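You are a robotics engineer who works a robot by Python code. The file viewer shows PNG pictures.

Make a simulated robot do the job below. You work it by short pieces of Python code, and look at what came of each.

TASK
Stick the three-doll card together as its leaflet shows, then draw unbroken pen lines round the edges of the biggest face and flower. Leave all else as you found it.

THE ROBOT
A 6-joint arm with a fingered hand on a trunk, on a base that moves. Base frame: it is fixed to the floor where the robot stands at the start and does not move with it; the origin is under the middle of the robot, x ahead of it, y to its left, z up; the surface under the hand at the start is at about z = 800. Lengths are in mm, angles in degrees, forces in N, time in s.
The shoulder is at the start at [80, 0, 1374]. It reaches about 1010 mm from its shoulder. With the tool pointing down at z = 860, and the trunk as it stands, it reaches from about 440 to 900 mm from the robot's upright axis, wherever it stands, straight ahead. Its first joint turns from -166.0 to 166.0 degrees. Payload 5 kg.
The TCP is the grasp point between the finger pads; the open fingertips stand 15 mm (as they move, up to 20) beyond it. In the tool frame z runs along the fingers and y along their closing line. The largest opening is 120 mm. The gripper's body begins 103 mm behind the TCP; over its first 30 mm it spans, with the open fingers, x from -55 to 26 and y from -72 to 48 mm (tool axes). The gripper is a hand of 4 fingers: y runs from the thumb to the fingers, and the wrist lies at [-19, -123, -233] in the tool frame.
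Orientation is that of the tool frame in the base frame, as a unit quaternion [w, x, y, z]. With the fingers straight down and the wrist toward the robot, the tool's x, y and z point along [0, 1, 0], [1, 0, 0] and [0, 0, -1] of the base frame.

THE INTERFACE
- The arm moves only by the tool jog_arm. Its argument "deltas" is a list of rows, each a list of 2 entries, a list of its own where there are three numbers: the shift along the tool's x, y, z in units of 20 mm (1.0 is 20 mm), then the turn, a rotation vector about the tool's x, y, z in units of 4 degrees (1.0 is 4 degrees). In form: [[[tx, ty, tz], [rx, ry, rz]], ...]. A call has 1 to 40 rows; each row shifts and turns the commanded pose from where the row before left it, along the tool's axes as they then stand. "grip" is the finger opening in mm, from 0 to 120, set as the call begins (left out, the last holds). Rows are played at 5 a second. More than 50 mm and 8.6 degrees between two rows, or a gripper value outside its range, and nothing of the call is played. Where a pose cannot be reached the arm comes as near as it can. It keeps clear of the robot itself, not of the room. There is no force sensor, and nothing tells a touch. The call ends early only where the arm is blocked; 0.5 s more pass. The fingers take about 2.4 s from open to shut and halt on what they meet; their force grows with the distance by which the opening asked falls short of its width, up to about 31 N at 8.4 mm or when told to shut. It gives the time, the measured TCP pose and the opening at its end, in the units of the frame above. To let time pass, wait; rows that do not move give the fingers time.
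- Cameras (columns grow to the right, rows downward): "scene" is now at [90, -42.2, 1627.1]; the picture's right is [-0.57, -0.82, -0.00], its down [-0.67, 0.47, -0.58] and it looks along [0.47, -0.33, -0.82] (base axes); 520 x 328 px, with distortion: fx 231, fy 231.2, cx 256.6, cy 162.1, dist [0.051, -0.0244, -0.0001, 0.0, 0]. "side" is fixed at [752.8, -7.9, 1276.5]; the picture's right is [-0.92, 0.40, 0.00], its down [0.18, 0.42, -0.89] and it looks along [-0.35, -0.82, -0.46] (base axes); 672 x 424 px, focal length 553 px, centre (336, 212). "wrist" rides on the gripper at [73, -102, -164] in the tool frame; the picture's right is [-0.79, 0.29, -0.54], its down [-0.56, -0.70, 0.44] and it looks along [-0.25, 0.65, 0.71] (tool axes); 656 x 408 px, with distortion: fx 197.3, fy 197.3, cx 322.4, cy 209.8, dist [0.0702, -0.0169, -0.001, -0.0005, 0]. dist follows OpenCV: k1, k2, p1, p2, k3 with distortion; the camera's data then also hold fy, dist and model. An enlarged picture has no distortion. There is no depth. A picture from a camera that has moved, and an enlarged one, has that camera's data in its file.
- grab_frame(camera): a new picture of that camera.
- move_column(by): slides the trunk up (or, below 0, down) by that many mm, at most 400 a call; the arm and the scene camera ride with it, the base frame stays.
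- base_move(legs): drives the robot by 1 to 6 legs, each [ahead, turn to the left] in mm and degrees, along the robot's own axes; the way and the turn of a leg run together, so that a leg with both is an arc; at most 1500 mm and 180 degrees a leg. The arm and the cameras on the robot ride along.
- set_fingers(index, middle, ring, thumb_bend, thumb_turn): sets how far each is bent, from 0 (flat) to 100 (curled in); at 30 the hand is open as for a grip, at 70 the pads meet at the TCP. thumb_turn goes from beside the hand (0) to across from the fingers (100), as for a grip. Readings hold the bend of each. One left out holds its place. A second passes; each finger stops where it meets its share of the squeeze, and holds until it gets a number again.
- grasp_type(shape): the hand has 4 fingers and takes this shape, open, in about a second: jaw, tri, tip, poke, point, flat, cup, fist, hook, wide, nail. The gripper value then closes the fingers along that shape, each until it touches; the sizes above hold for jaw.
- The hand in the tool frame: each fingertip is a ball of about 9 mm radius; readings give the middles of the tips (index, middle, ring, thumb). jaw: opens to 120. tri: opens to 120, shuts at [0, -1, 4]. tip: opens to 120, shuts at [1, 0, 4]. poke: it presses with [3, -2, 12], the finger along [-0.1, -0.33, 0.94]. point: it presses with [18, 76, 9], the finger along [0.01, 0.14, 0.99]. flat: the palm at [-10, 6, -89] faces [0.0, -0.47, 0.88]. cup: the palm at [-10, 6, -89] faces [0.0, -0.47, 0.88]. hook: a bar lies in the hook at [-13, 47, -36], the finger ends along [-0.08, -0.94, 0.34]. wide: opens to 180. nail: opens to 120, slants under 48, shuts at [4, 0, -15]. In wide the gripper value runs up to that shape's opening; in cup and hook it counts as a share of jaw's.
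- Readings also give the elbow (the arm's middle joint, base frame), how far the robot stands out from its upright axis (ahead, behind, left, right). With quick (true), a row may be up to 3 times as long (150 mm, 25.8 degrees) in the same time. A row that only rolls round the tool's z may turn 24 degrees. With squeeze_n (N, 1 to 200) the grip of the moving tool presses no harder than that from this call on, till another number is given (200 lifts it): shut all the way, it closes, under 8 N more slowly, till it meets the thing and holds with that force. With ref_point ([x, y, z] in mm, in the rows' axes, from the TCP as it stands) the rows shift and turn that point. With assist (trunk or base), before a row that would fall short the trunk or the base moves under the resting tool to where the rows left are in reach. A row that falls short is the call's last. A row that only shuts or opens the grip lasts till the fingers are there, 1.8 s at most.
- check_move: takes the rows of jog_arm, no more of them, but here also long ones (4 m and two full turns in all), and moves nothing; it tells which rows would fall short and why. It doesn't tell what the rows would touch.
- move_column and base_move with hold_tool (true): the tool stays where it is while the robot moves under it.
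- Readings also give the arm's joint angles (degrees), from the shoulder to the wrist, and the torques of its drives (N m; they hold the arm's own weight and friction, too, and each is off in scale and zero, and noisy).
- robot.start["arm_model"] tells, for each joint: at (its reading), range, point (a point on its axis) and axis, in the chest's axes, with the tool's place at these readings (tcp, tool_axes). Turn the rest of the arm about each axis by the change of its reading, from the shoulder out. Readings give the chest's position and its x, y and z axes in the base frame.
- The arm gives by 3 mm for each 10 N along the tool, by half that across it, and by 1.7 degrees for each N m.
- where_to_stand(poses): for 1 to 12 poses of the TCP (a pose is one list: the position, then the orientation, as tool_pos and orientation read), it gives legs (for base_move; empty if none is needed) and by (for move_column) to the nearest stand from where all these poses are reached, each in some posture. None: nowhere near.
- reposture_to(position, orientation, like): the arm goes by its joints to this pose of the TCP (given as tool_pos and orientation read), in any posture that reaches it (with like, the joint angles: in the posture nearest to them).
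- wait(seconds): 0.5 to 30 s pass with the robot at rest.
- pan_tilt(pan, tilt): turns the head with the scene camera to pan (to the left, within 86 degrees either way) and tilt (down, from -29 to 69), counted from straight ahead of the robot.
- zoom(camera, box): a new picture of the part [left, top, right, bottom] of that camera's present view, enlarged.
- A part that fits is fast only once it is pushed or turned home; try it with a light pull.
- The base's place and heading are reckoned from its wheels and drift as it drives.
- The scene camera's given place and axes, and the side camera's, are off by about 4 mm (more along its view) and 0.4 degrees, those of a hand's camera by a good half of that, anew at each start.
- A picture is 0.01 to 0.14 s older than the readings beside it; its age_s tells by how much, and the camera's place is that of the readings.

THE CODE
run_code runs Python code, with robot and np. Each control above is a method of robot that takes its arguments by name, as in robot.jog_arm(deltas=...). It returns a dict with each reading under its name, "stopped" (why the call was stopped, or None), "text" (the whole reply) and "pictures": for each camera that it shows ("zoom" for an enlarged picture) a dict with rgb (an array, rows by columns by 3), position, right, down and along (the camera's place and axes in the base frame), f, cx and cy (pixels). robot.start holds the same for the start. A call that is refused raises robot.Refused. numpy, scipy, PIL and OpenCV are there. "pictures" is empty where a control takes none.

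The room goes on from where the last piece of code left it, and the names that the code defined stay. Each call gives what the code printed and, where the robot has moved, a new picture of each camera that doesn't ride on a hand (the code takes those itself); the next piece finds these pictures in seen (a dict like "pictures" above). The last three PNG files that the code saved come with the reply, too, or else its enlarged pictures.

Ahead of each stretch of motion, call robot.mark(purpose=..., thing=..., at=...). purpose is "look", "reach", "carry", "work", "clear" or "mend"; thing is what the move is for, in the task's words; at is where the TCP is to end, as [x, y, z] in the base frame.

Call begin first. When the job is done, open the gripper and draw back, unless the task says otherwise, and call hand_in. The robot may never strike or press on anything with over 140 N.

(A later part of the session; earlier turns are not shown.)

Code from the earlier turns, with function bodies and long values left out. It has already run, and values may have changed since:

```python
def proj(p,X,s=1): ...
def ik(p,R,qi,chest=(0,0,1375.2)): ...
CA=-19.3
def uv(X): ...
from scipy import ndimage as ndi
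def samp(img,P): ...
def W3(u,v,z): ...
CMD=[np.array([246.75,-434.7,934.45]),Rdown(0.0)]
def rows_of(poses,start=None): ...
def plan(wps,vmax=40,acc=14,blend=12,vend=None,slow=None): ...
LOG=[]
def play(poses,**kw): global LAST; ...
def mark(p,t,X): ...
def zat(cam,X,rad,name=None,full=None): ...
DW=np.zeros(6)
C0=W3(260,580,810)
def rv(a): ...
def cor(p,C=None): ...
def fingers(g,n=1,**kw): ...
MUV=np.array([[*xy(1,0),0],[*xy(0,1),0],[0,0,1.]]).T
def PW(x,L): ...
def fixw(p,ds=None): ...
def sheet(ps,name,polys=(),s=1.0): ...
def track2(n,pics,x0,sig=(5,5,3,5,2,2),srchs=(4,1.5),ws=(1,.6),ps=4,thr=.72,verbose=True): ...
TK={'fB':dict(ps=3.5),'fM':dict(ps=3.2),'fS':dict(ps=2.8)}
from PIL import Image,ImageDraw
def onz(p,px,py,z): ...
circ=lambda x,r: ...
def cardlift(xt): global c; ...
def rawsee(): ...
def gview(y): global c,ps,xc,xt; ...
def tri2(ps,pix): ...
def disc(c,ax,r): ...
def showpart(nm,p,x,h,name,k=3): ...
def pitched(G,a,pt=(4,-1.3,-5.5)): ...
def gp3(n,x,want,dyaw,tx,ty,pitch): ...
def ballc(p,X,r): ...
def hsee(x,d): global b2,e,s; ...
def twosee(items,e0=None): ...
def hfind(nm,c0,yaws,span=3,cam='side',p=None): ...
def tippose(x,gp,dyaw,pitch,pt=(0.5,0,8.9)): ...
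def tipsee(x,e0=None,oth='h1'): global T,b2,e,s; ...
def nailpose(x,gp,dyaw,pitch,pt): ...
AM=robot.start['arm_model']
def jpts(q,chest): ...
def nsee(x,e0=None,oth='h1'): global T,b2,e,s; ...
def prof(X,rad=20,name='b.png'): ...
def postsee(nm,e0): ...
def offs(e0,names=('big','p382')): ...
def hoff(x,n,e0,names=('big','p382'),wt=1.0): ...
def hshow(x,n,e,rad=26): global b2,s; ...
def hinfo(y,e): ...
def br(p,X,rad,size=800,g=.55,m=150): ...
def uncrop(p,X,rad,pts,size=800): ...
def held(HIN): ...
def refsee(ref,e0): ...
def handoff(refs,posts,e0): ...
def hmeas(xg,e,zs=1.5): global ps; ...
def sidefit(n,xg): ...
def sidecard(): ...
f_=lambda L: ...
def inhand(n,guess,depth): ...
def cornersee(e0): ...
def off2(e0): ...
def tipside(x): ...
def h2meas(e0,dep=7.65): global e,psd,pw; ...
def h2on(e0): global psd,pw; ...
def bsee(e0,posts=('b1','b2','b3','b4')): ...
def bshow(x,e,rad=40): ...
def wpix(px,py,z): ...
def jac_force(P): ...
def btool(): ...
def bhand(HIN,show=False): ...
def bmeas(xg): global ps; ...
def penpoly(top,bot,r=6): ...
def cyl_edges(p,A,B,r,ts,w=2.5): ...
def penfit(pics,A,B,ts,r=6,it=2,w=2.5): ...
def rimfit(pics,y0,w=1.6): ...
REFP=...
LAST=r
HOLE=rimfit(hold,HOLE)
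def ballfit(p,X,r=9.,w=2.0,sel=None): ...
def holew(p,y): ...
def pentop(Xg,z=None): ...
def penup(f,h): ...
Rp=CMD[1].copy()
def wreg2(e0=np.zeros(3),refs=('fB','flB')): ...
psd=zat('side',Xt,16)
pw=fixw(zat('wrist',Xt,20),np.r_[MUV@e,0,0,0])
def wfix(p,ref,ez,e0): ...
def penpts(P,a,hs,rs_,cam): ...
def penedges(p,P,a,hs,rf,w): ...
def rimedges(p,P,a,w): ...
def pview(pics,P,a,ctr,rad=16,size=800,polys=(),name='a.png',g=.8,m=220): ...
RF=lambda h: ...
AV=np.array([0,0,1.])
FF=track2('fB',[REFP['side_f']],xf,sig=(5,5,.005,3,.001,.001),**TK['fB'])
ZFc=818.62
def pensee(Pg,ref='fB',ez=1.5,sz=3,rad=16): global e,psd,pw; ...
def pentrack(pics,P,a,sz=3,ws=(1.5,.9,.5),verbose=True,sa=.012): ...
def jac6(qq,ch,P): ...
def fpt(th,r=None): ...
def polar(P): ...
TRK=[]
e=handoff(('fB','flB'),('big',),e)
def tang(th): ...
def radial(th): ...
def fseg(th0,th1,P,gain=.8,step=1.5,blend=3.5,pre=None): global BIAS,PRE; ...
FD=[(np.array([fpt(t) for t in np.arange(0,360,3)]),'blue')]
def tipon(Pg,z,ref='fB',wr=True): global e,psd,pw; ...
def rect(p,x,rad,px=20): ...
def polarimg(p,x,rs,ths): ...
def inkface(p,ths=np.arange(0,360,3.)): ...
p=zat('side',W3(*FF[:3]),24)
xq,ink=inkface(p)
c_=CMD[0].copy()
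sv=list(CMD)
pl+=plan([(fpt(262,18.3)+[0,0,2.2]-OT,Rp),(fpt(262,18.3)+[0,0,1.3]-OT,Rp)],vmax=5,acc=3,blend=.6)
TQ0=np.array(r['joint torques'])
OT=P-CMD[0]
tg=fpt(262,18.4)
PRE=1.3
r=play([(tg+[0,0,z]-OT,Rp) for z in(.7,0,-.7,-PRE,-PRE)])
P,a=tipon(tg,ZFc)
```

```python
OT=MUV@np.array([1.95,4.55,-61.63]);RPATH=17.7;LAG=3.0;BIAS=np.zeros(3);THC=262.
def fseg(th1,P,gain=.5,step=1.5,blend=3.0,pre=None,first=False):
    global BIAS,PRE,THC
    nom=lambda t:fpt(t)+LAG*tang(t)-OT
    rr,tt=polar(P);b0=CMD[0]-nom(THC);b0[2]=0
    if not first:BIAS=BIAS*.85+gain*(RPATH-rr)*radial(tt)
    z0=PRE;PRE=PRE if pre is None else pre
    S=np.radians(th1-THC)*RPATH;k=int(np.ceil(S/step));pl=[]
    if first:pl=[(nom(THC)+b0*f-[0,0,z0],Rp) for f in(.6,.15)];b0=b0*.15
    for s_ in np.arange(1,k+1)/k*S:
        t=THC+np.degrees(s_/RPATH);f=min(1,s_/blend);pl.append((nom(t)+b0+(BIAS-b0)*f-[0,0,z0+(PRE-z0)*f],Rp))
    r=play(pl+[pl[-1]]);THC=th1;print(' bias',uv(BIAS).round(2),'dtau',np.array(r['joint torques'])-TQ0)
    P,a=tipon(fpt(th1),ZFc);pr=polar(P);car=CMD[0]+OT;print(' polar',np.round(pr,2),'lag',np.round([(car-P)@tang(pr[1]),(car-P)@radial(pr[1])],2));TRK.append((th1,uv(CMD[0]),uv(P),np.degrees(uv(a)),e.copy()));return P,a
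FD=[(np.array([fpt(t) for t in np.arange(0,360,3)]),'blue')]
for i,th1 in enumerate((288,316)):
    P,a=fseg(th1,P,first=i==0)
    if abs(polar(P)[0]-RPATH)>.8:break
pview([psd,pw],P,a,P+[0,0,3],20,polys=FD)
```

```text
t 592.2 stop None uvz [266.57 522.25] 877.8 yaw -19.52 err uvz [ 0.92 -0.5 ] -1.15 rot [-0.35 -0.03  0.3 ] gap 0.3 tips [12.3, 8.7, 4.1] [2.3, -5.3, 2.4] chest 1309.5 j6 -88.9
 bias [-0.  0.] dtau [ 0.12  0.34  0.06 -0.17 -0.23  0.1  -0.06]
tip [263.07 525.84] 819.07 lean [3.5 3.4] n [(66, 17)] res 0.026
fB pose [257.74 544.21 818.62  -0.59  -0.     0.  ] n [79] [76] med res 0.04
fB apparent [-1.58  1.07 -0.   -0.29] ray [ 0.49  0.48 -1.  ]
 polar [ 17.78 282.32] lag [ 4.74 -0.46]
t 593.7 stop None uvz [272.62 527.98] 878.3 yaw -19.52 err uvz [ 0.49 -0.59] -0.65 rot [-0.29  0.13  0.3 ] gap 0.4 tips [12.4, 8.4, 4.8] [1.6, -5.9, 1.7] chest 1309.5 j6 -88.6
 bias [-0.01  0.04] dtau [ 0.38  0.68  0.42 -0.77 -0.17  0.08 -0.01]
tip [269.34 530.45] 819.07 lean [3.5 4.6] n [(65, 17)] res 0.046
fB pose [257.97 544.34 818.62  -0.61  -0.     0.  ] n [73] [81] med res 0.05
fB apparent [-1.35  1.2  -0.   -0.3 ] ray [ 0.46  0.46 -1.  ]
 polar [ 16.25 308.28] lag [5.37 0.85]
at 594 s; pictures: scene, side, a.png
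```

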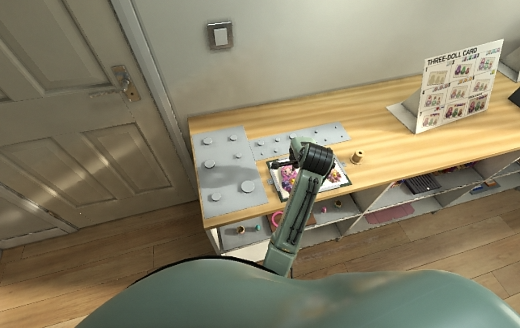

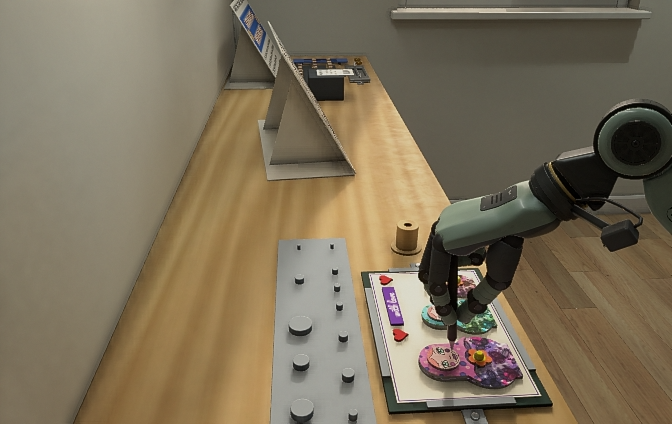

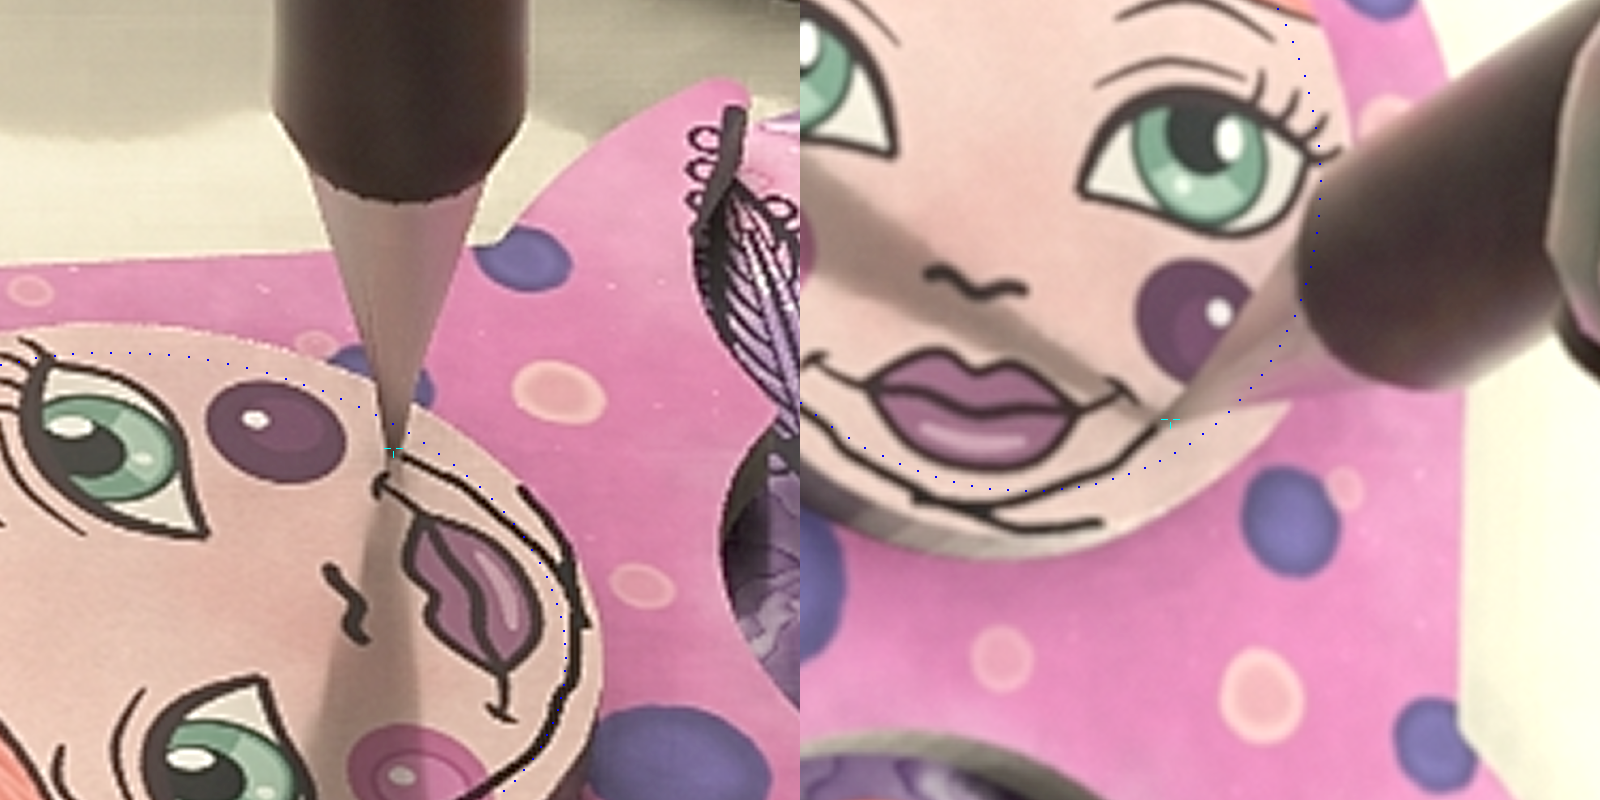

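```python
def Rside(psi,roll=0):
    z=MUV@np.array([np.sin(np.radians(psi)),np.cos(np.radians(psi)),0]);x_=np.array([0,0,1.]);R=np.c_[x_,np.cross(z,x_),z];return R@rv([0,roll,0])
def sidepose(tip,psi,pt=(-102,-2,-85)):
    R=Rside(psi);return tip-R@np.array(pt,float),R
ch=np.array(LAST['chest position']);print(np.array(AM['point']),np.array(AM['axis']),AM['at'])
def iks(G,h,seeds):
    out=[]
    for s_ in seeds:
        q,e_=ik(G[0],G[1],s_,ch+[0,0,h])
        if e_<.5 and not any(np.abs(q-o).max()<3 for o in out):out.append(q)
    return out
seeds=[[60,20,0,100,a_,b_,c_] for a_,b_,c_ in[(60,-50,0),(-60,-50,90),(90,-40,-150),(-90,-40,-30),(20,-40,-90),(0,-40,90)]]
for h in(0,80):
  for psi in(-60,-40,-20,0,20,40):
    for nm,tp_ in[('holder',W3(548,534,804)),('face',W3(259,555,818.6)),('flower',W3(261,488,814.6))]:
        for q in iks(sidepose(tp_,psi),h,seeds)[:2]:
            J=jpts(q,ch+[0,0,h]);print(h,psi,nm,q.round(0),'elbow',np.r_[uv(J[3]),J[3][2]].round(0),'wrist',np.r_[uv(J[5]),J[5][2]].round(0))
```

```text
[[  80.     0.2  105.1]
 [  80.     0.2    0.1]
 [  83.6  -36.5 -116.4]
 [  95.7 -158.7 -376.4]
 [ 106.6 -268.8 -343.4]
 [ 125.  -454.4 -206.9]
 [ 167.1 -454.4 -262.8]] [[ 0.   -0.   -1.  ]
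 [-1.   -0.1   0.  ]
 [ 0.    0.    0.  ]
 [-1.   -0.1   0.  ]
 [ 0.08 -0.8   0.59]
 [-0.71 -0.46 -0.53]
 [ 0.6  -0.   -0.8 ]] [84.35, 17.54, 0.0, 108.65, 41.37, -115.09, -62.48]
0 -60 face [ 69.  12.   0.  81.  89. -73.   4.] elbow [ 67. 155. 919.] wrist [327. 376. 901.]
0 -60 flower [ 76.   6.   0.  88.  89. -80.   5.] elbow [ 43. 122. 909.] wrist [329. 309. 897.]
0 -40 face [ 64.   4.   0.  92.  85. -48.   8.] elbow [ 20. 122. 906.] wrist [262. 364. 901.]
0 -40 flower [ 72.  -2.   0.  98.  86. -56.   7.] elbow [ -8.  90. 901.] wrist [264. 297. 897.]
0 -20 holder [ 81.  33.   0.  45. 101. -46. -16.] elbow [199. 198. 991.] wrist [485. 354. 887.]
0 -20 face [ 56.  -1.   0.  97.  73. -21.  18.] elbow [ -8. 100. 902.] wrist [196. 375. 901.]
0 -20 face [  56.   -1.    0.   98. -107.   21. -162.] elbow [ -8. 100. 902.] wrist [196. 375. 901.]
0 -20 flower [ 63.  -8.   0. 104.  79. -28.  13.] elbow [-40.  62. 901.] wrist [198. 308. 897.]
0 -20 flower [  63.   -8.    0.  104. -101.   28. -167.] elbow [-40.  62. 901.] wrist [198. 308. 897.]
0 0 holder [ 75.  27.   0.  57. 108. -20. -19.] elbow [152. 198. 963.] wrist [427. 386. 887.]
0 0 face [ 46.  -1.   0.  98. 121.  12. -32.] elbow [-14. 101. 902.] wrist [138. 407. 901.]
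0 0 face [ 46.  -2.   0.  98. -59. -12. 148.] elbow [-14. 101. 902.] wrist [138. 407. 901.]
0 0 flower [ 52. -10.   0. 105. 140.   7. -51.] elbow [-43.  51. 902.] wrist [140. 340. 897.]
0 0 flower [ 52. -10.   0. 105. -40.  -7. 129.] elbow [-43.  51. 902.] wrist [140. 340. 897.]
0 20 holder [68. 26.  0. 58. 55. 10. 36.] elbow [133. 216. 960.] wrist [384. 436. 887.]
0 20 holder [  68.   26.    0.   58. -125.  -10. -144.] elbow [133. 216. 960.] wrist [384. 436. 887.]
0 20 face [37.  3.  0. 93. 97. 40. -9.] elbow [ -9. 131. 905.] wrist [ 95. 457. 901.]
0 20 face [ 37.   3.   0.  93. -83. -40. 171.] elbow [ -9. 131. 905.] wrist [ 95. 457. 901.]
0 20 flower [ 41.  -6.   0. 102.  98.  36. -10.] elbow [-28.  72. 901.] wrist [ 97. 390. 897.]
0 20 flower [ 41.  -6.   0. 102. -82. -36. 170.] elbow [-28.  72. 901.] wrist [ 97. 390. 897.]
0 40 holder [62. 31.  0. 49. 76. 36. 17.] elbow [138. 256. 982.] wrist [360. 498. 887.]
0 40 holder [  62.   31.    0.   49. -104.  -36. -163.] elbow [138. 256. 982.] wrist [360. 498. 887.]
0 40 face [32. 11.  0. 83. 92. 65. -4.] elbow [ -2. 186. 916.] wrist [ 71. 519. 901.]
0 40 flower [34.  1.  0. 94. 93. 62. -6.] elbow [-15. 122. 903.] wrist [ 73. 452. 897.]
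80 -60 face [ 69.  14.   0.  65.  93. -73. -12.] elbow [  78.  165. 1005.] wrist [327. 376. 901.]
80 -60 flower [ 76.   8.   0.  72.  92. -80. -10.] elbow [ 54. 129. 992.] wrist [329. 309. 897.]
80 -40 face [ 64.   5.   0.  76.  97. -49. -11.] elbow [ 28. 130. 988.] wrist [262. 364. 901.]
80 -40 flower [ 72.  -1.   0.  83.  95. -56.  -9.] elbow [ -0.  96. 982.] wrist [264. 297. 897.]
80 -40 flower [ 72.  -1.   0.  83. -85.  56. 171.] elbow [ -0.  96. 982.] wrist [264. 297. 897.]
80 -20 face [ 56.   0.   0.  82. 109. -21. -21.] elbow [ -3. 108. 983.] wrist [196. 375. 901.]
80 -20 face [ 56.   0.   0.  82. -71.  21. 159.] elbow [ -3. 108. 983.] wrist [196. 375. 901.]
80 -20 flower [ 63.  -7.   0.  89. 105. -28. -16.] elbow [-33.  69. 981.] wrist [198. 308. 897.]
80 -20 flower [ 63.  -7.   0.  89. -75.  28. 164.] elbow [-33.  69. 981.] wrist [198. 308. 897.]
80 0 holder [ 75.  36.   0.  26. 144. -33. -59.] elbow [ 195.  227. 1081.] wrist [427. 386. 887.]
80 0 holder [ 75.  36.   0.  26. -36.  33. 121.] elbow [ 195.  227. 1081.] wrist [427. 386. 887.]
80 0 face [46. -0.  0. 83. 56. 13. 35.] elbow [-10. 109. 982.] wrist [138. 407. 901.]
80 0 face [  46.   -0.    0.   83. -124.  -13. -145.] elbow [-10. 109. 982.] wrist [138. 407. 901.]
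80 0 flower [52. -8.  0. 90. 32.  9. 59.] elbow [-37.  60. 981.] wrist [140. 340. 897.]
80 0 flower [  52.   -8.    0.   90. -148.   -9. -121.] elbow [-37.  60. 981.] wrist [140. 340. 897.]
80 20 holder [68. 34.  0. 29. 18. 28. 74.] elbow [ 169.  248. 1074.] wrist [384. 436. 887.]
80 20 holder [  68.   34.    0.   29. -162.  -28. -106.] elbow [ 169.  248. 1074.] wrist [384. 436. 887.]
80 20 face [37.  4.  0. 78. 80. 40. 12.] elbow [ -6. 142. 987.] wrist [ 95. 457. 901.]
80 20 face [  37.    4.    0.   78. -100.  -40. -168.] elbow [ -6. 142. 987.] wrist [ 95. 457. 901.]
80 20 flower [41. -5.  0. 87. 79. 36. 13.] elbow [-25.  81. 981.] wrist [ 97. 390. 897.]
80 20 flower [  41.   -5.    0.   87. -101.  -36. -167.] elbow [-25.  81. 981.] wrist [ 97. 390. 897.]
80 40 face [32. 13.  0. 67. 85. 65. 12.] elbow [   1.  200. 1001.] wrist [ 71. 519. 901.]
80 40 face [  32.   13.    0.   67.  -95.  -65. -168.] elbow [   1.  200. 1001.] wrist [ 71. 519. 901.]
80 40 flower [34.  3.  0. 79. 86. 62.  9.] elbow [-12. 133. 985.] wrist [ 73. 452. 897.]
80 40 flower [  34.    3.    0.   79.  -94.  -62. -171.] elbow [-12. 133. 985.] wrist [ 73. 452. 897.]
at 594 s; pictures: none, as the robot has not moved
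```

```python
for l in LOG[-75:]:
    if l[2].get('shape')=='nail' and l[2]['bend'][1]>=97:print(l[2]['bend'],l[2]['fingertips'][1],l[2]['fingertips'][2])
FACE_T=[TRK[:]]
tb=tang(308);c_=CMD[0].copy()
Rm=rv(MUV@np.array([3.0,-1.3,0]))
Hc=W3(*HOLE[:3]);tipv=MUV@np.array([.3,2.6,-61.6]);E=(Hc+[0,0,13]-Rm@tipv,Rm@Rp)
mark('mend','pen',E[0]-[0,0,52])
pl=[(c_-tb*k+[0,0,z],Rp) for k,z in((1.6,.2),(3,.9),(3.5,2.5),(3.5,7))];sv=list(CMD);CMD[:]=pl[-1]
pl+=plan([(c_+[0,0,40],Rp),(E[0]+[0,0,4]-MUV@[30,0,0],E[1]),E],vmax=36,acc=9,blend=10);CMD[:]=sv;pl.append(pl[-1])
c=robot.check_move(deltas=rows_of(pl));assert 'every row is in reach' in c['text'],c['text']
r=play(pl);print(r['fingertips'])
Pg=Hc+[0,0,13];psd=zat('side',Pg+[0,0,10],22);psc=zat('scene',Pg+[0,0,10],30);pw=fixw(zat('wrist',Pg,24))
pview([psd,psc,pw],Pg,AV,Pg+[0,0,8],30,600)
```

```text
[74.0, 98.0, 99.0, 48.0, 100.0] [-11.0, -4.3, -65.2] [-32.8, -6.0, -73.3]
[73.0, 98.0, 99.0, 48.0, 100.0] [-11.5, -3.6, -64.2] [-32.8, -6.0, -73.3]
[74.0, 97.0, 99.0, 48.0, 100.0] [-10.9, -3.6, -63.6] [-33.0, -7.8, -72.4]
[74.0, 97.0, 99.0, 48.0, 100.0] [-10.9, -3.6, -63.6] [-33.0, -7.8, -72.4]
[74.0, 97.0, 99.0, 48.0, 100.0] [-10.9, -3.6, -63.6] [-33.0, -7.8, -72.4]
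[74.0, 97.0, 99.0, 48.0, 100.0] [-10.9, -3.6, -63.6] [-33.0, -7.8, -72.4]
[74.0, 97.0, 99.0, 48.0, 100.0] [-10.9, -3.6, -63.6] [-33.0, -7.8, -72.4]
[74.0, 97.0, 99.0, 48.0, 100.0] [-10.9, -3.6, -63.6] [-33.0, -7.8, -72.4]
[74.0, 97.0, 99.0, 48.0, 100.0] [-10.9, -3.6, -63.6] [-33.0, -7.8, -72.4]
[73.0, 97.0, 99.0, 48.0, 100.0] [-11.5, -3.9, -62.9] [-33.0, -6.9, -71.9]
[74.0, 97.0, 99.0, 48.0, 100.0] [-11.5, -3.9, -62.9] [-33.0, -6.9, -71.9]
[74.0, 97.0, 99.0, 48.0, 100.0] [-11.5, -3.9, -62.9] [-33.0, -6.9, -71.9]
[74.0, 97.0, 99.0, 48.0, 100.0] [-11.5, -3.9, -62.9] [-33.0, -6.9, -71.9]
[74.0, 97.0, 99.0, 48.0, 100.0] [-11.5, -3.9, -62.9] [-33.0, -6.9, -71.9]
[74.0, 97.0, 99.0, 48.0, 100.0] [-11.5, -3.9, -62.9] [-33.0, -6.9, -71.9]
[74.0, 97.0, 99.0, 48.0, 100.0] [-11.5, -3.9, -62.9] [-33.0, -6.9, -71.9]
[74.0, 97.0, 99.0, 48.0, 100.0] [-10.5, -4.9, -62.1] [-33.2, -7.1, -72.7]
[74.0, 97.0, 99.0, 48.0, 100.0] [-10.5, -4.9, -62.1] [-33.2, -7.1, -72.7]
[74.0, 97.0, 99.0, 48.0, 100.0] [-10.5, -4.9, -62.1] [-33.2, -7.1, -72.7]
[74.0, 97.0, 99.0, 48.0, 100.0] [-10.5, -4.9, -62.1] [-33.2, -7.1, -72.7]
[74.0, 97.0, 99.0, 48.0, 100.0] [-10.5, -4.9, -62.1] [-33.2, -7.1, -72.7]
t 597.7 stop None uvz [548.54 529.14] 919.0 yaw -19.36 err uvz [2.49 1.04] 1.04 rot [-0.4  -0.08  0.42] gap 0.0 tips [12.4, 8.1, 5.2] [1.5, -5.5, 3.6] chest 1309.5 j6 -78.8
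[[12.4, 8.1, 5.2], [-12.4, 8.9, 5.5], [-32.2, -4.5, -78.0], [1.5, -5.5, 3.6]]
at 598 s; pictures: scene, side, a.png
```

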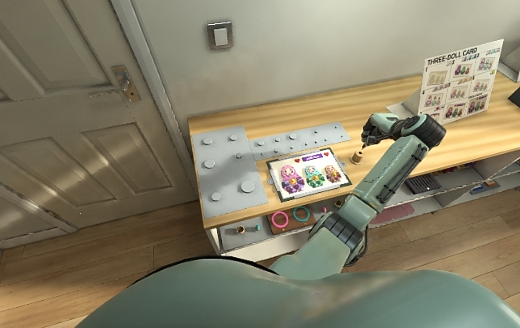

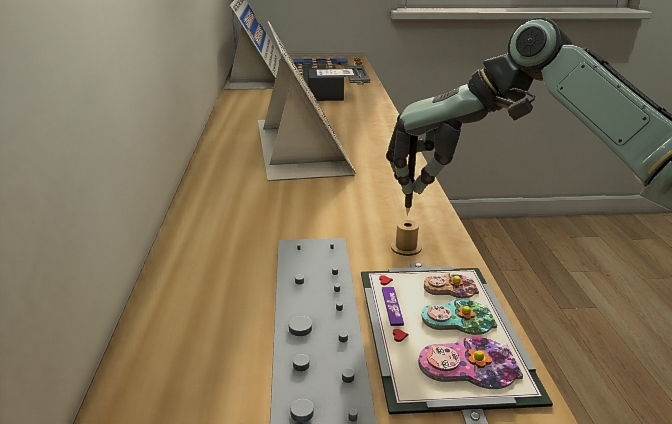

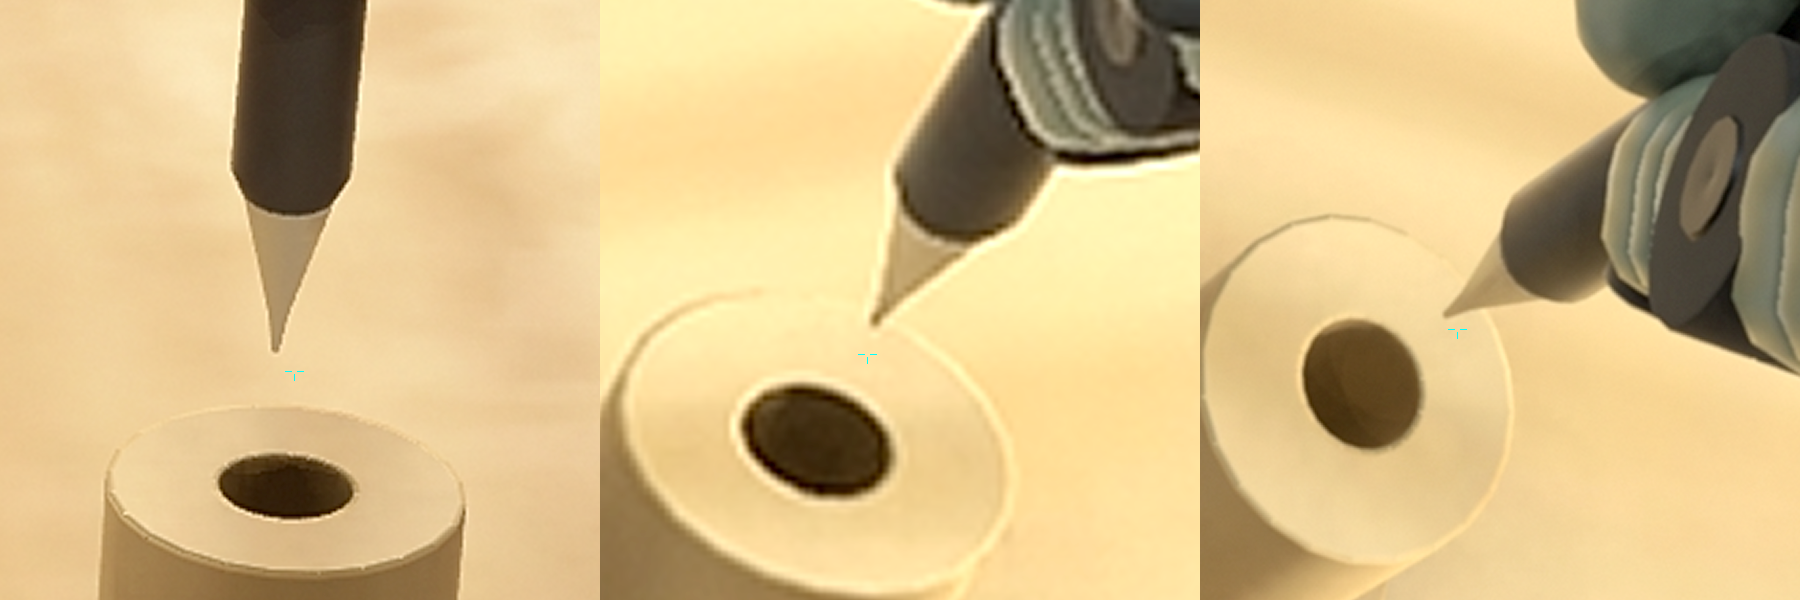

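```python
Xc=Pg+[0,0,8];TIP,rs=tri2([psd,psc],[uncrop(psd,Xc,30,[(276,350)],600)[0],uncrop(psc,Xc,30,[(275,324)],600)[0]]);print(uv(TIP),TIP[2],rs)
pp2=[zat('side',TIP+[0,0,60],75),zat('scene',TIP+[0,0,30],45)]
A2,B2=penfit(pp2,TIP+[0,0,24],TIP+[0,0,124],np.r_[np.linspace(0,.1,8),np.linspace(.55,.9,10)],w=3.5)
A3,B3=penfit([psd,psc],TIP+[0,0,23],TIP+[0,0,35],np.linspace(0,1,12))
M_=(A3+B3)/2;ax=(M_-TIP)/np.linalg.norm(M_-TIP);print('lean from tip to barrel',np.degrees(uv(ax)),'long',np.degrees(uv(B2-A2)/100))
sheet(pp2,'a.png',[(np.array([TIP,TIP+ax*137]),'yellow')],1.2)
```

```text
[548.74 535.74] 858.5656074373173 [np.float64(0.02), np.float64(0.02)]
pen A [548.82 535.52] 882.6 B [550.2  534.21] 982.6 n [16, 1] r [np.float64(5.85), np.float64(5.6)] res 0.05
pen A [549.38 535.42] 881.6 B [548.15 535.55] 893.6 n [12, 0] r [np.float64(5.88)] res 0.01
lean from tip to barrel [ 0.05 -0.5 ] long [ 0.79 -0.75]
at 598 s; pictures: a.png
```

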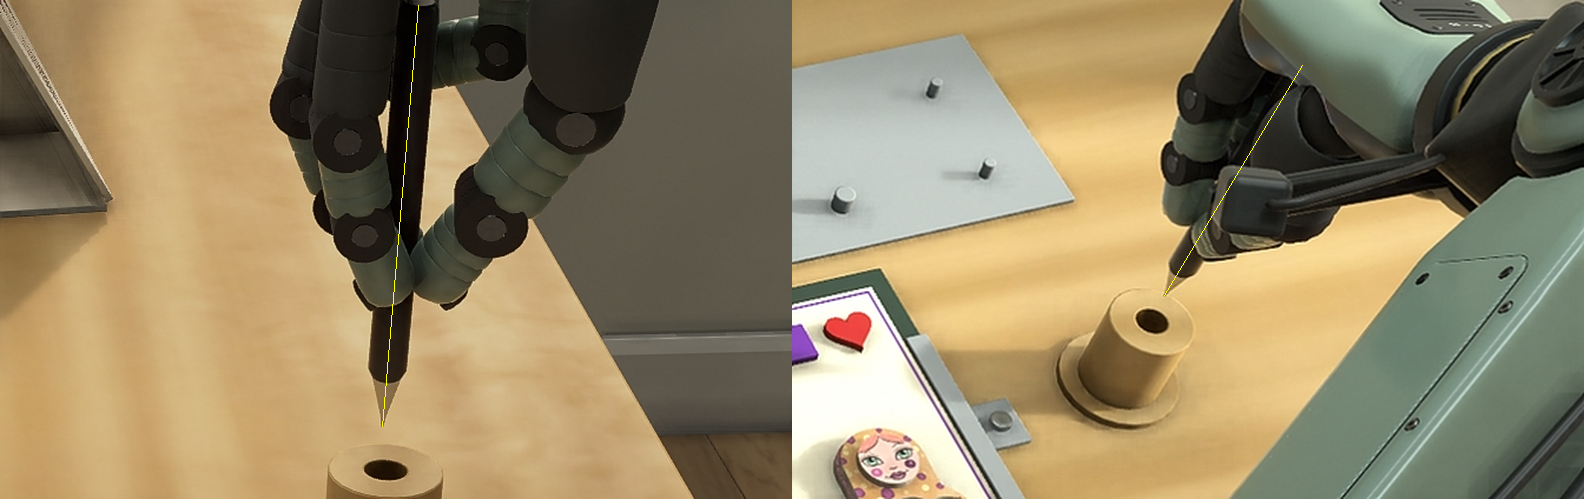

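```python
c_=CMD[0].copy();Rq=CMD[1].copy();d=Hc-TIP;d[2]=0;E=c_+d*.85-[0,0,TIP[2]-805.3];mark('mend','pen',E);tq=np.array(LAST['joint torques'])
pl=plan([(c_+d*.85-[0,0,12],Rq),(E,Rq)],vmax=7,acc=4,blend=4,slow=(5,2.5));r=play(pl+[pl[-1]]);print(np.array(r['joint torques'])-tq,r['fingertips'])
sheet([zat('side',Hc+[0,0,45],70),zat('side',Hc,24)],'a.png',[(circ(np.r_[HOLE[:3],0,0,0],HOLE[3]),'cyan'),(circ(np.r_[HOLE[:2],941.1,0,0,0],4.5),'yellow')],1.2)
```

```text
t 600.2 stop None uvz [545.16 529.12] 865.0 yaw -19.36 err uvz [-0.04  2.57] 0.3 rot [-0.4  -0.08  0.42] gap 0.0 tips [12.4, 8.1, 5.2] [1.5, -5.5, 3.6] chest 1309.5 j6 -72.5
[-0.59 -1.39 -0.11  0.19  0.15  0.01  0.03] [[12.4, 8.1, 5.2], [-12.4, 8.9, 5.5], [-32.2, -4.5, -78.0], [1.5, -5.5, 3.6]]
at 600 s; pictures: scene, side, a.png
```

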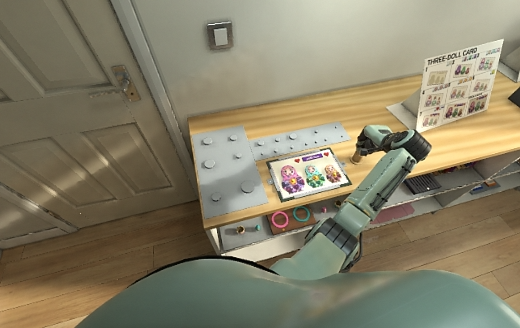

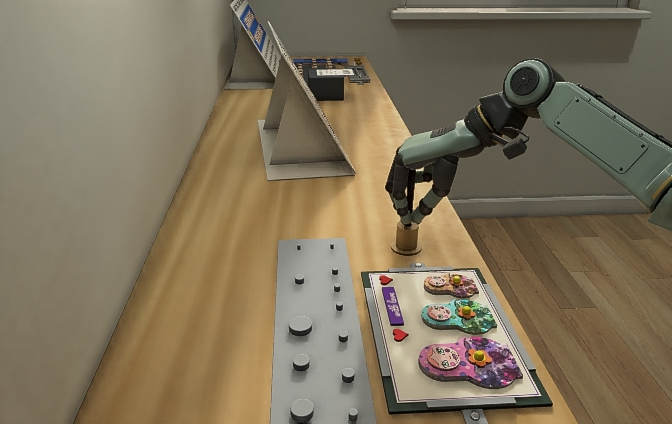

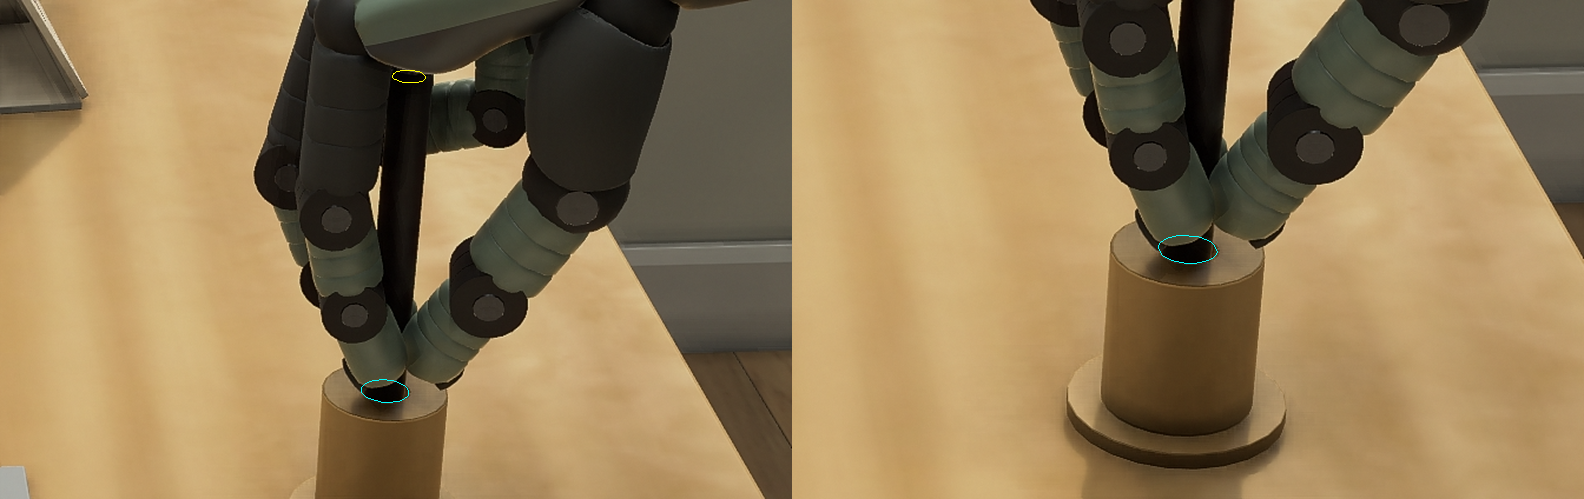

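```python
import inspect
print(CA,MUV,DW,C0,Hc,HOLE,FF,ZFc)
pS=robot.grab_frame(camera='side')['pictures']['side'];pC=robot.grab_frame(camera='scene')['pictures']['scene'];pW=robot.grab_frame(camera='wrist')['pictures']['wrist']
Image.fromarray(pS['rgb']).resize((1344,848),Image.LANCZOS).save('a.png');Image.fromarray(pC['rgb']).resize((1300,820),Image.LANCZOS).save('b.png');Image.fromarray(pW['rgb']).resize((1312,816),Image.LANCZOS).save('c.png')
```

```text
-19.3 [[-0.33  0.94  0.  ]
 [-0.94 -0.33  0.  ]
 [ 0.    0.    1.  ]] [ 1.4   0.69 -1.02  0.22  0.01 -0.13] [ 461.47 -437.09  810.  ] [ 322.88 -693.43  843.61] [547.74 533.92 843.61   6.79] [259.27 543.21 818.62  -0.27  -0.    -0.  ] 818.62
at 600 s; pictures: a.png, b.png, c.png
```

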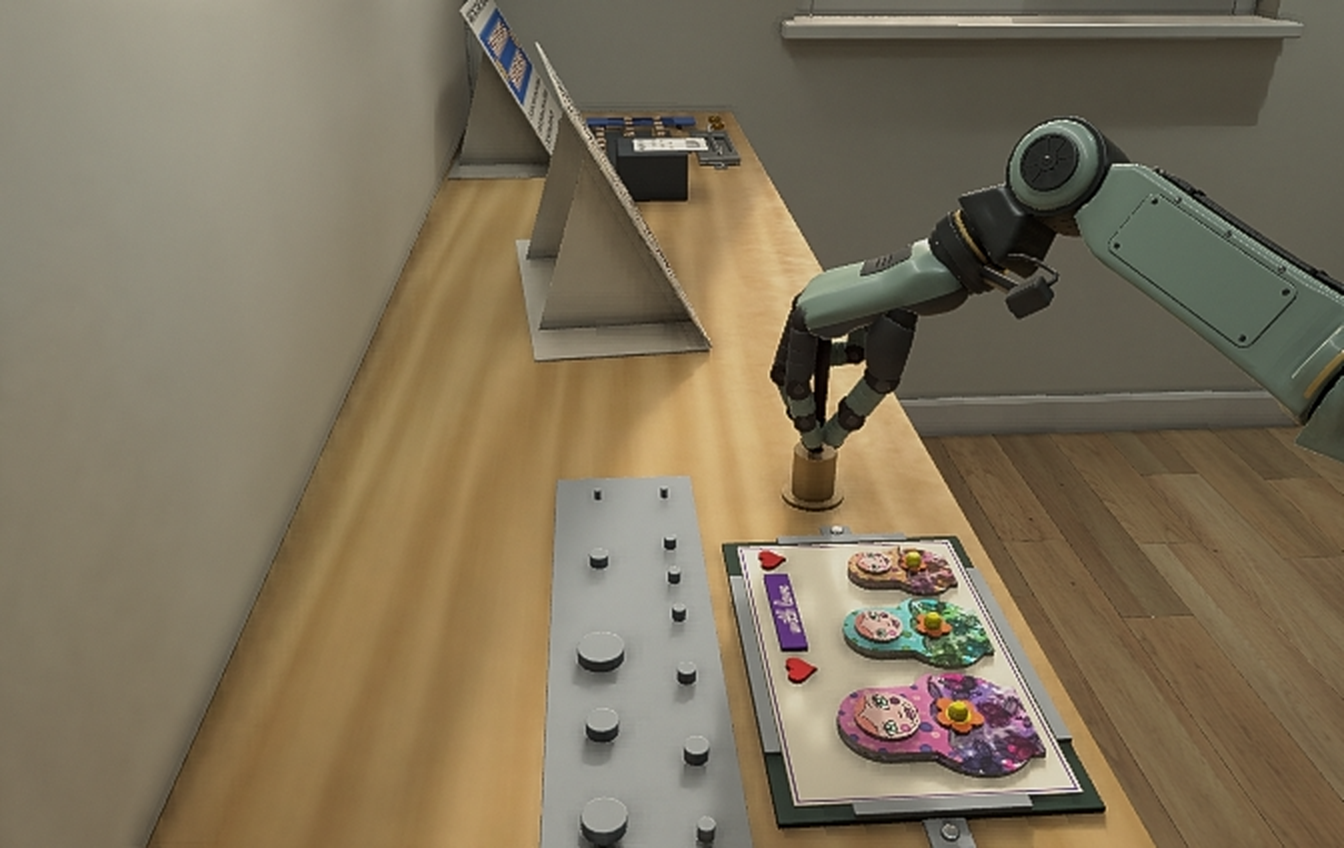

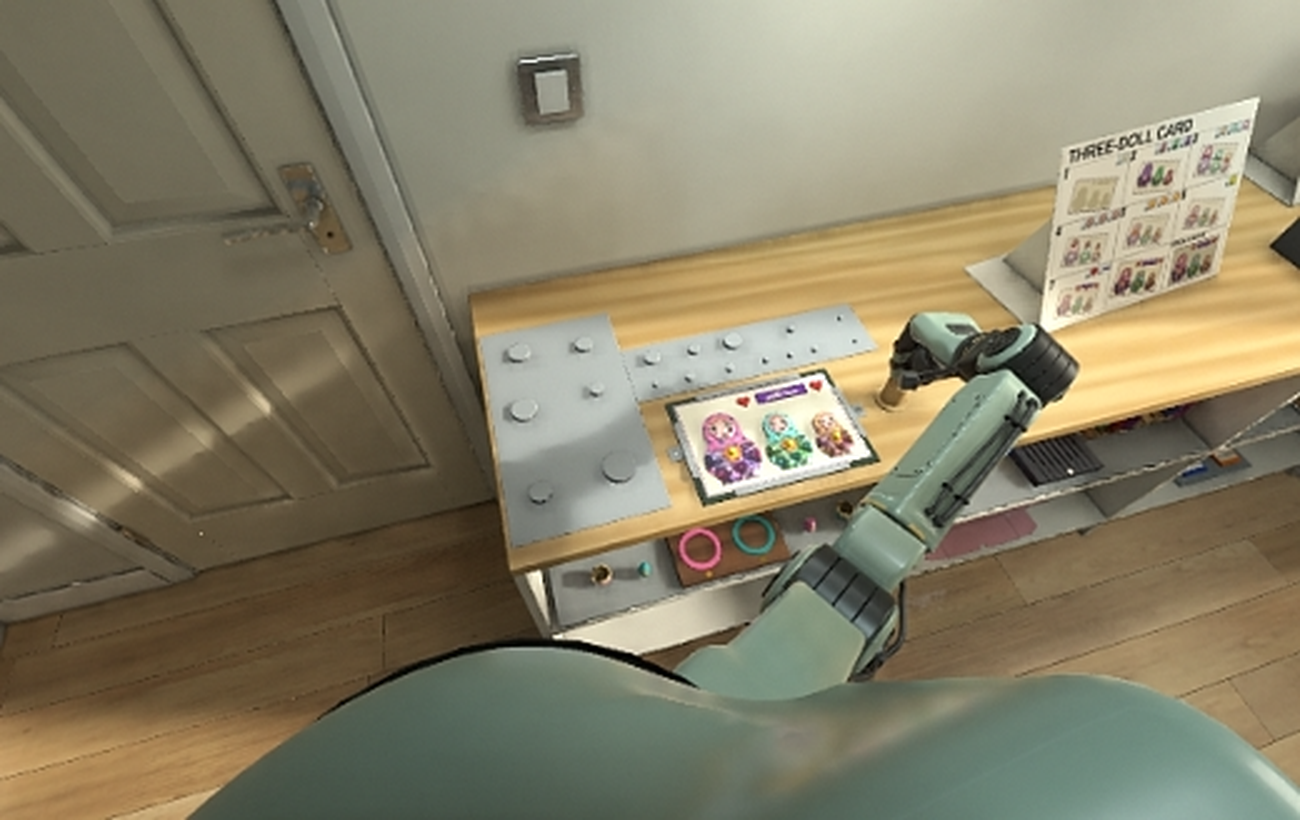

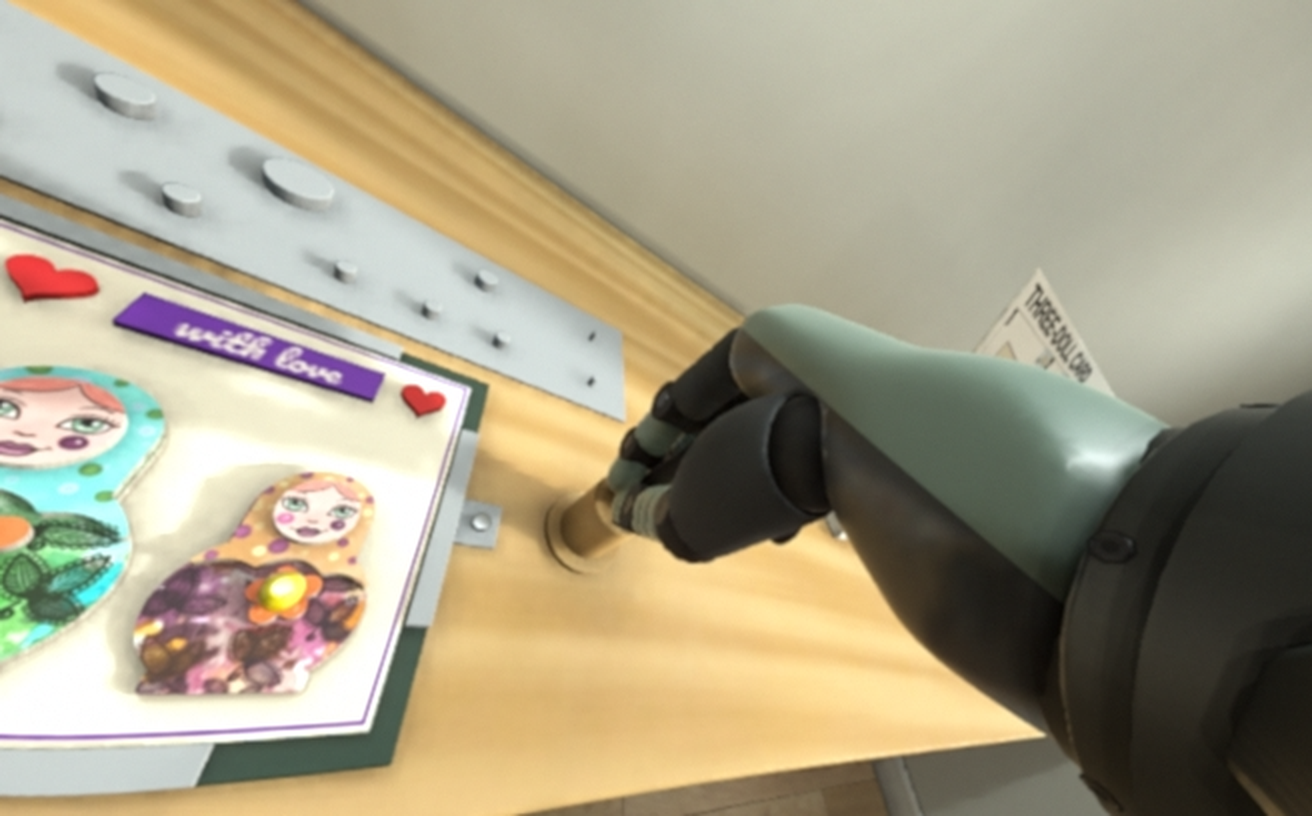

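```python
print('leaflet corner',onz(dict(pS,cam='side'),355,174,801),onz(dict(pS,cam='side'),268,179,801))
mark('mend','pen',CMD[0])
r=fingers(48,2)
p1=zat('side',Hc+[0,0,45],85);p2=zat('scene',Hc+[0,0,30],85);p3=zat('wrist',Hc+[0,0,20],70)
sheet([p1,p2,p3],'a.png');print(r['fingertips'],r['bend'])
```

```text
leaflet corner [863.43 588.03] [846.09 776.08]
t 601.6 stop None uvz [545.   529.27] 865.1 yaw -19.25 err uvz [-0.2   2.72] 0.4 rot [-0.55 -0.02  0.51] gap 47.5 tips [12.4, 33.3, 5.6] [-0.7, -33.8, 4.9] chest 1309.5 j6 -72.5
[[12.4, 33.3, 5.6], [-10.9, 33.2, 4.6], [-33.2, -7.8, -64.8], [-0.7, -33.8, 4.9]] [54.0, 54.0, 95.0, 55.0, 100.0]
at 602 s; pictures: scene, side, a.png
```

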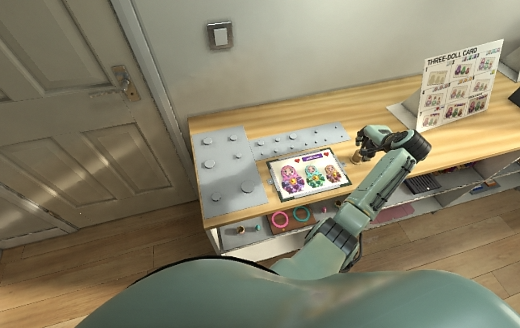

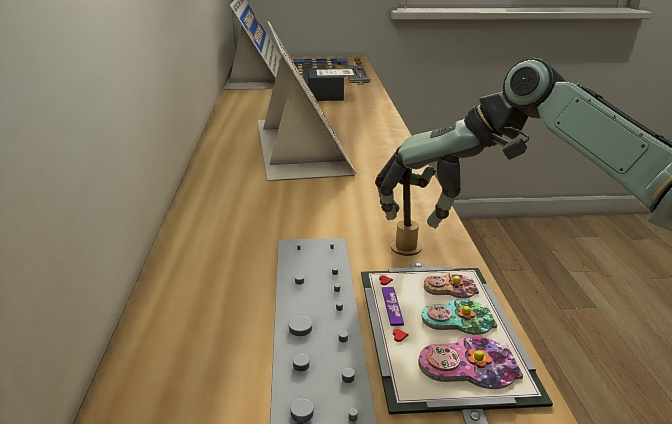

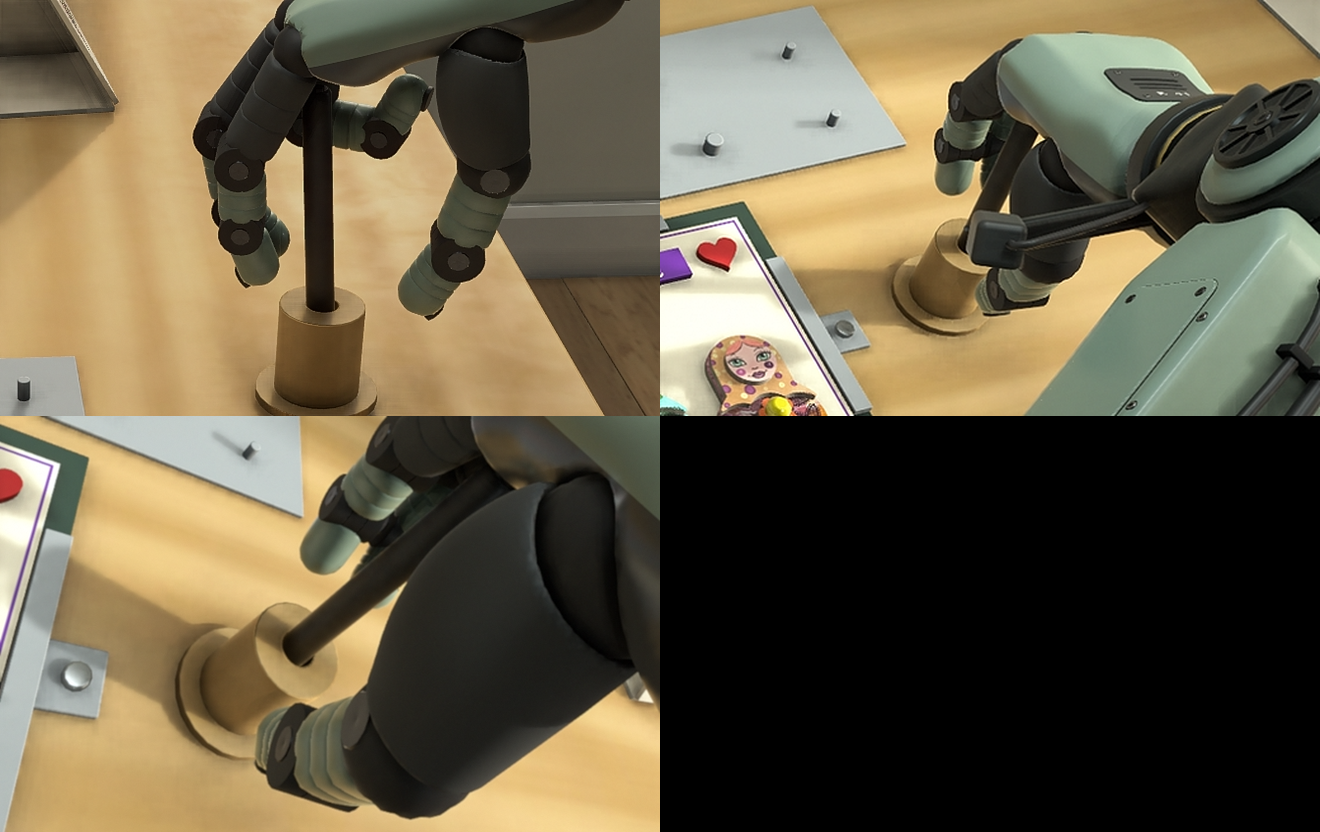

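```python
G=(CMD[0]+[0,0,112],CMD[1])
mark('mend','pen',G[0])
r=play(plan([G],vmax=36,acc=12),grip=70)
r=robot.grasp_type(shape='hook');LAST=r;print(r['text'])
p1=zat('side',CMD[0]+[0,0,30],130);p3=robot.grab_frame(camera='wrist')['pictures']['wrist'];p3['cam']='wrist'
sheet([p1,p3],'a.png')
```

```text
t 603.3 stop None uvz [547.33 529.56] 978.3 yaw -19.25 err uvz [2.14 3.01] 1.6 rot [-0.55 -0.02  0.51] gap 66.9 tips [12.5, 44.1, 5.2] [-0.7, -44.1, 3.7] chest 1309.5 j6 -85.4
time: 604.9
tool_pos: [318.8, -690.5, 976.3]
orientation: [0.071, 0.899, 0.432, 0.018]
finger_gap: 39.9
shape: hook
bend: [57.0, 48.0, 56.0, 77.0, 14.0]
fingertips: [[10.2, 42.6, -18.5], [-12.8, 49.3, -7.7], [-37.0, 38.7, -17.3], [59.2, 58.2, -51.0]]
joint angles: [79.8, 43.2, 0.0, 79.6, 26.9, -85.4, -34.5]
joint torques: [0.37, 35.27, -0.38, 10.04, 1.54, 0.93, 0.12]
elbow: [131.9, -300.5, 1036.5]
trunk travel left (down, up): [-589.0, 251.0]
robot x, y, heading: [3.8, 2.2, 0.2]
stands out: [412.0, 296.0, 338.0, 777.0]
chest position: [0.2, 0.1, 1309.5]
chest axes: [[1.0, 0.0, 0.0], [0.0, 1.0, 0.0002], [0.0, -0.0002, 1.0]]
head pan, tilt: [-35.0, 54.7]
at 605 s; pictures: scene, side, a.png
```

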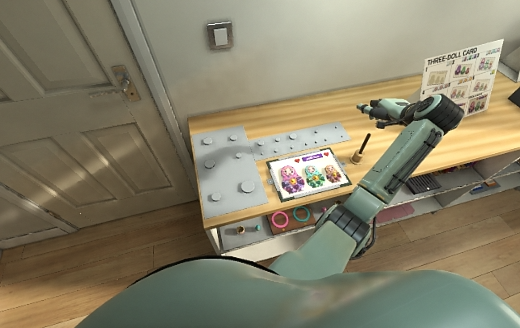

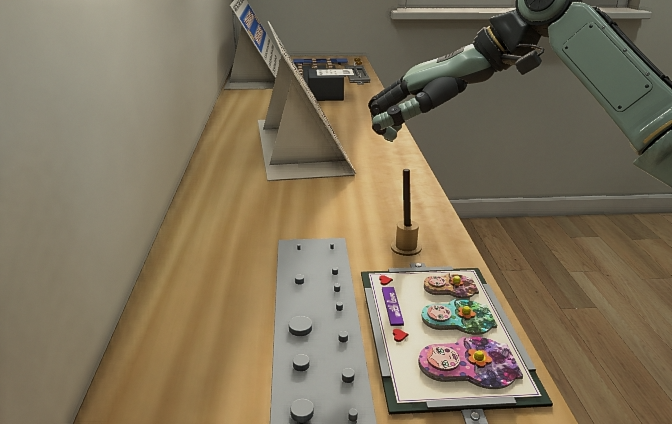

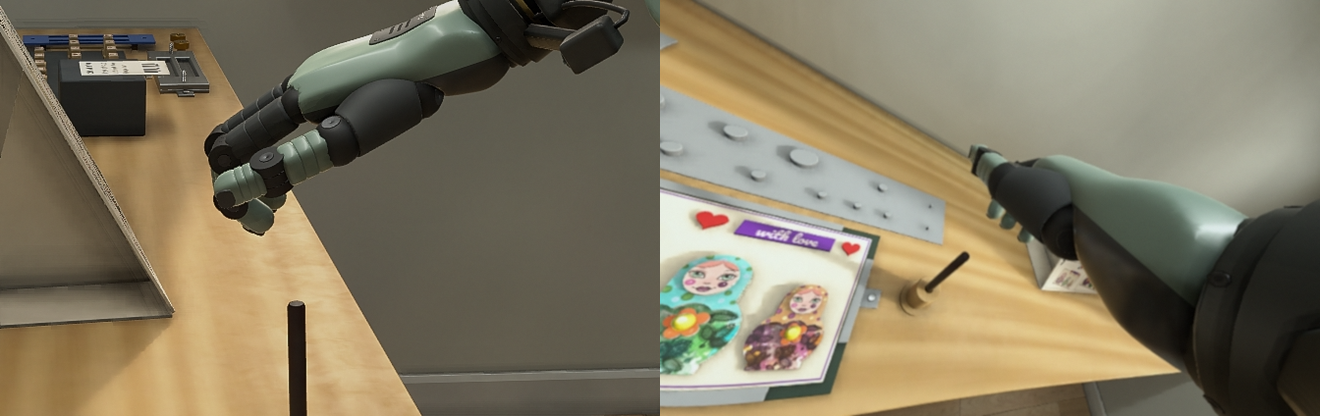

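```python
PH0=p1
mark('look','pen',CMD[0])
r=fingers(0,1,squeeze_n=200);print(r['fingertips'],r['bend'])
PH1=zat('side',CMD[0]+[0,0,55],70);p2=zat('scene',CMD[0]+[0,0,55],90);p3=zat('wrist',CMD[0]+[0,0,55],60)
Image.fromarray(np.clip(255*(PH1['rgb']/200)**.6,0,255).astype(np.uint8)).resize((1344,848),Image.LANCZOS).save('a.png')
sheet([p2,p3],'b.png')
```

```text
t 606.8 stop None uvz [546.33 529.1 ] 976.3 yaw -19.25 err uvz [1.13 2.55] -0.4 rot [-0.55 -0.02  0.51] gap 2.7 tips [10.1, 4.6, -60.5] [50.5, 60.4, -51.3] chest 1309.5 j6 -85.4
[[10.1, 4.6, -60.5], [-13.8, 3.7, -58.6], [-35.1, -0.2, -62.2], [50.5, 60.4, -51.3]] [95.0, 93.0, 93.0, 80.0, 13.0]
at 607 s; pictures: scene, side, a.png, b.png
```

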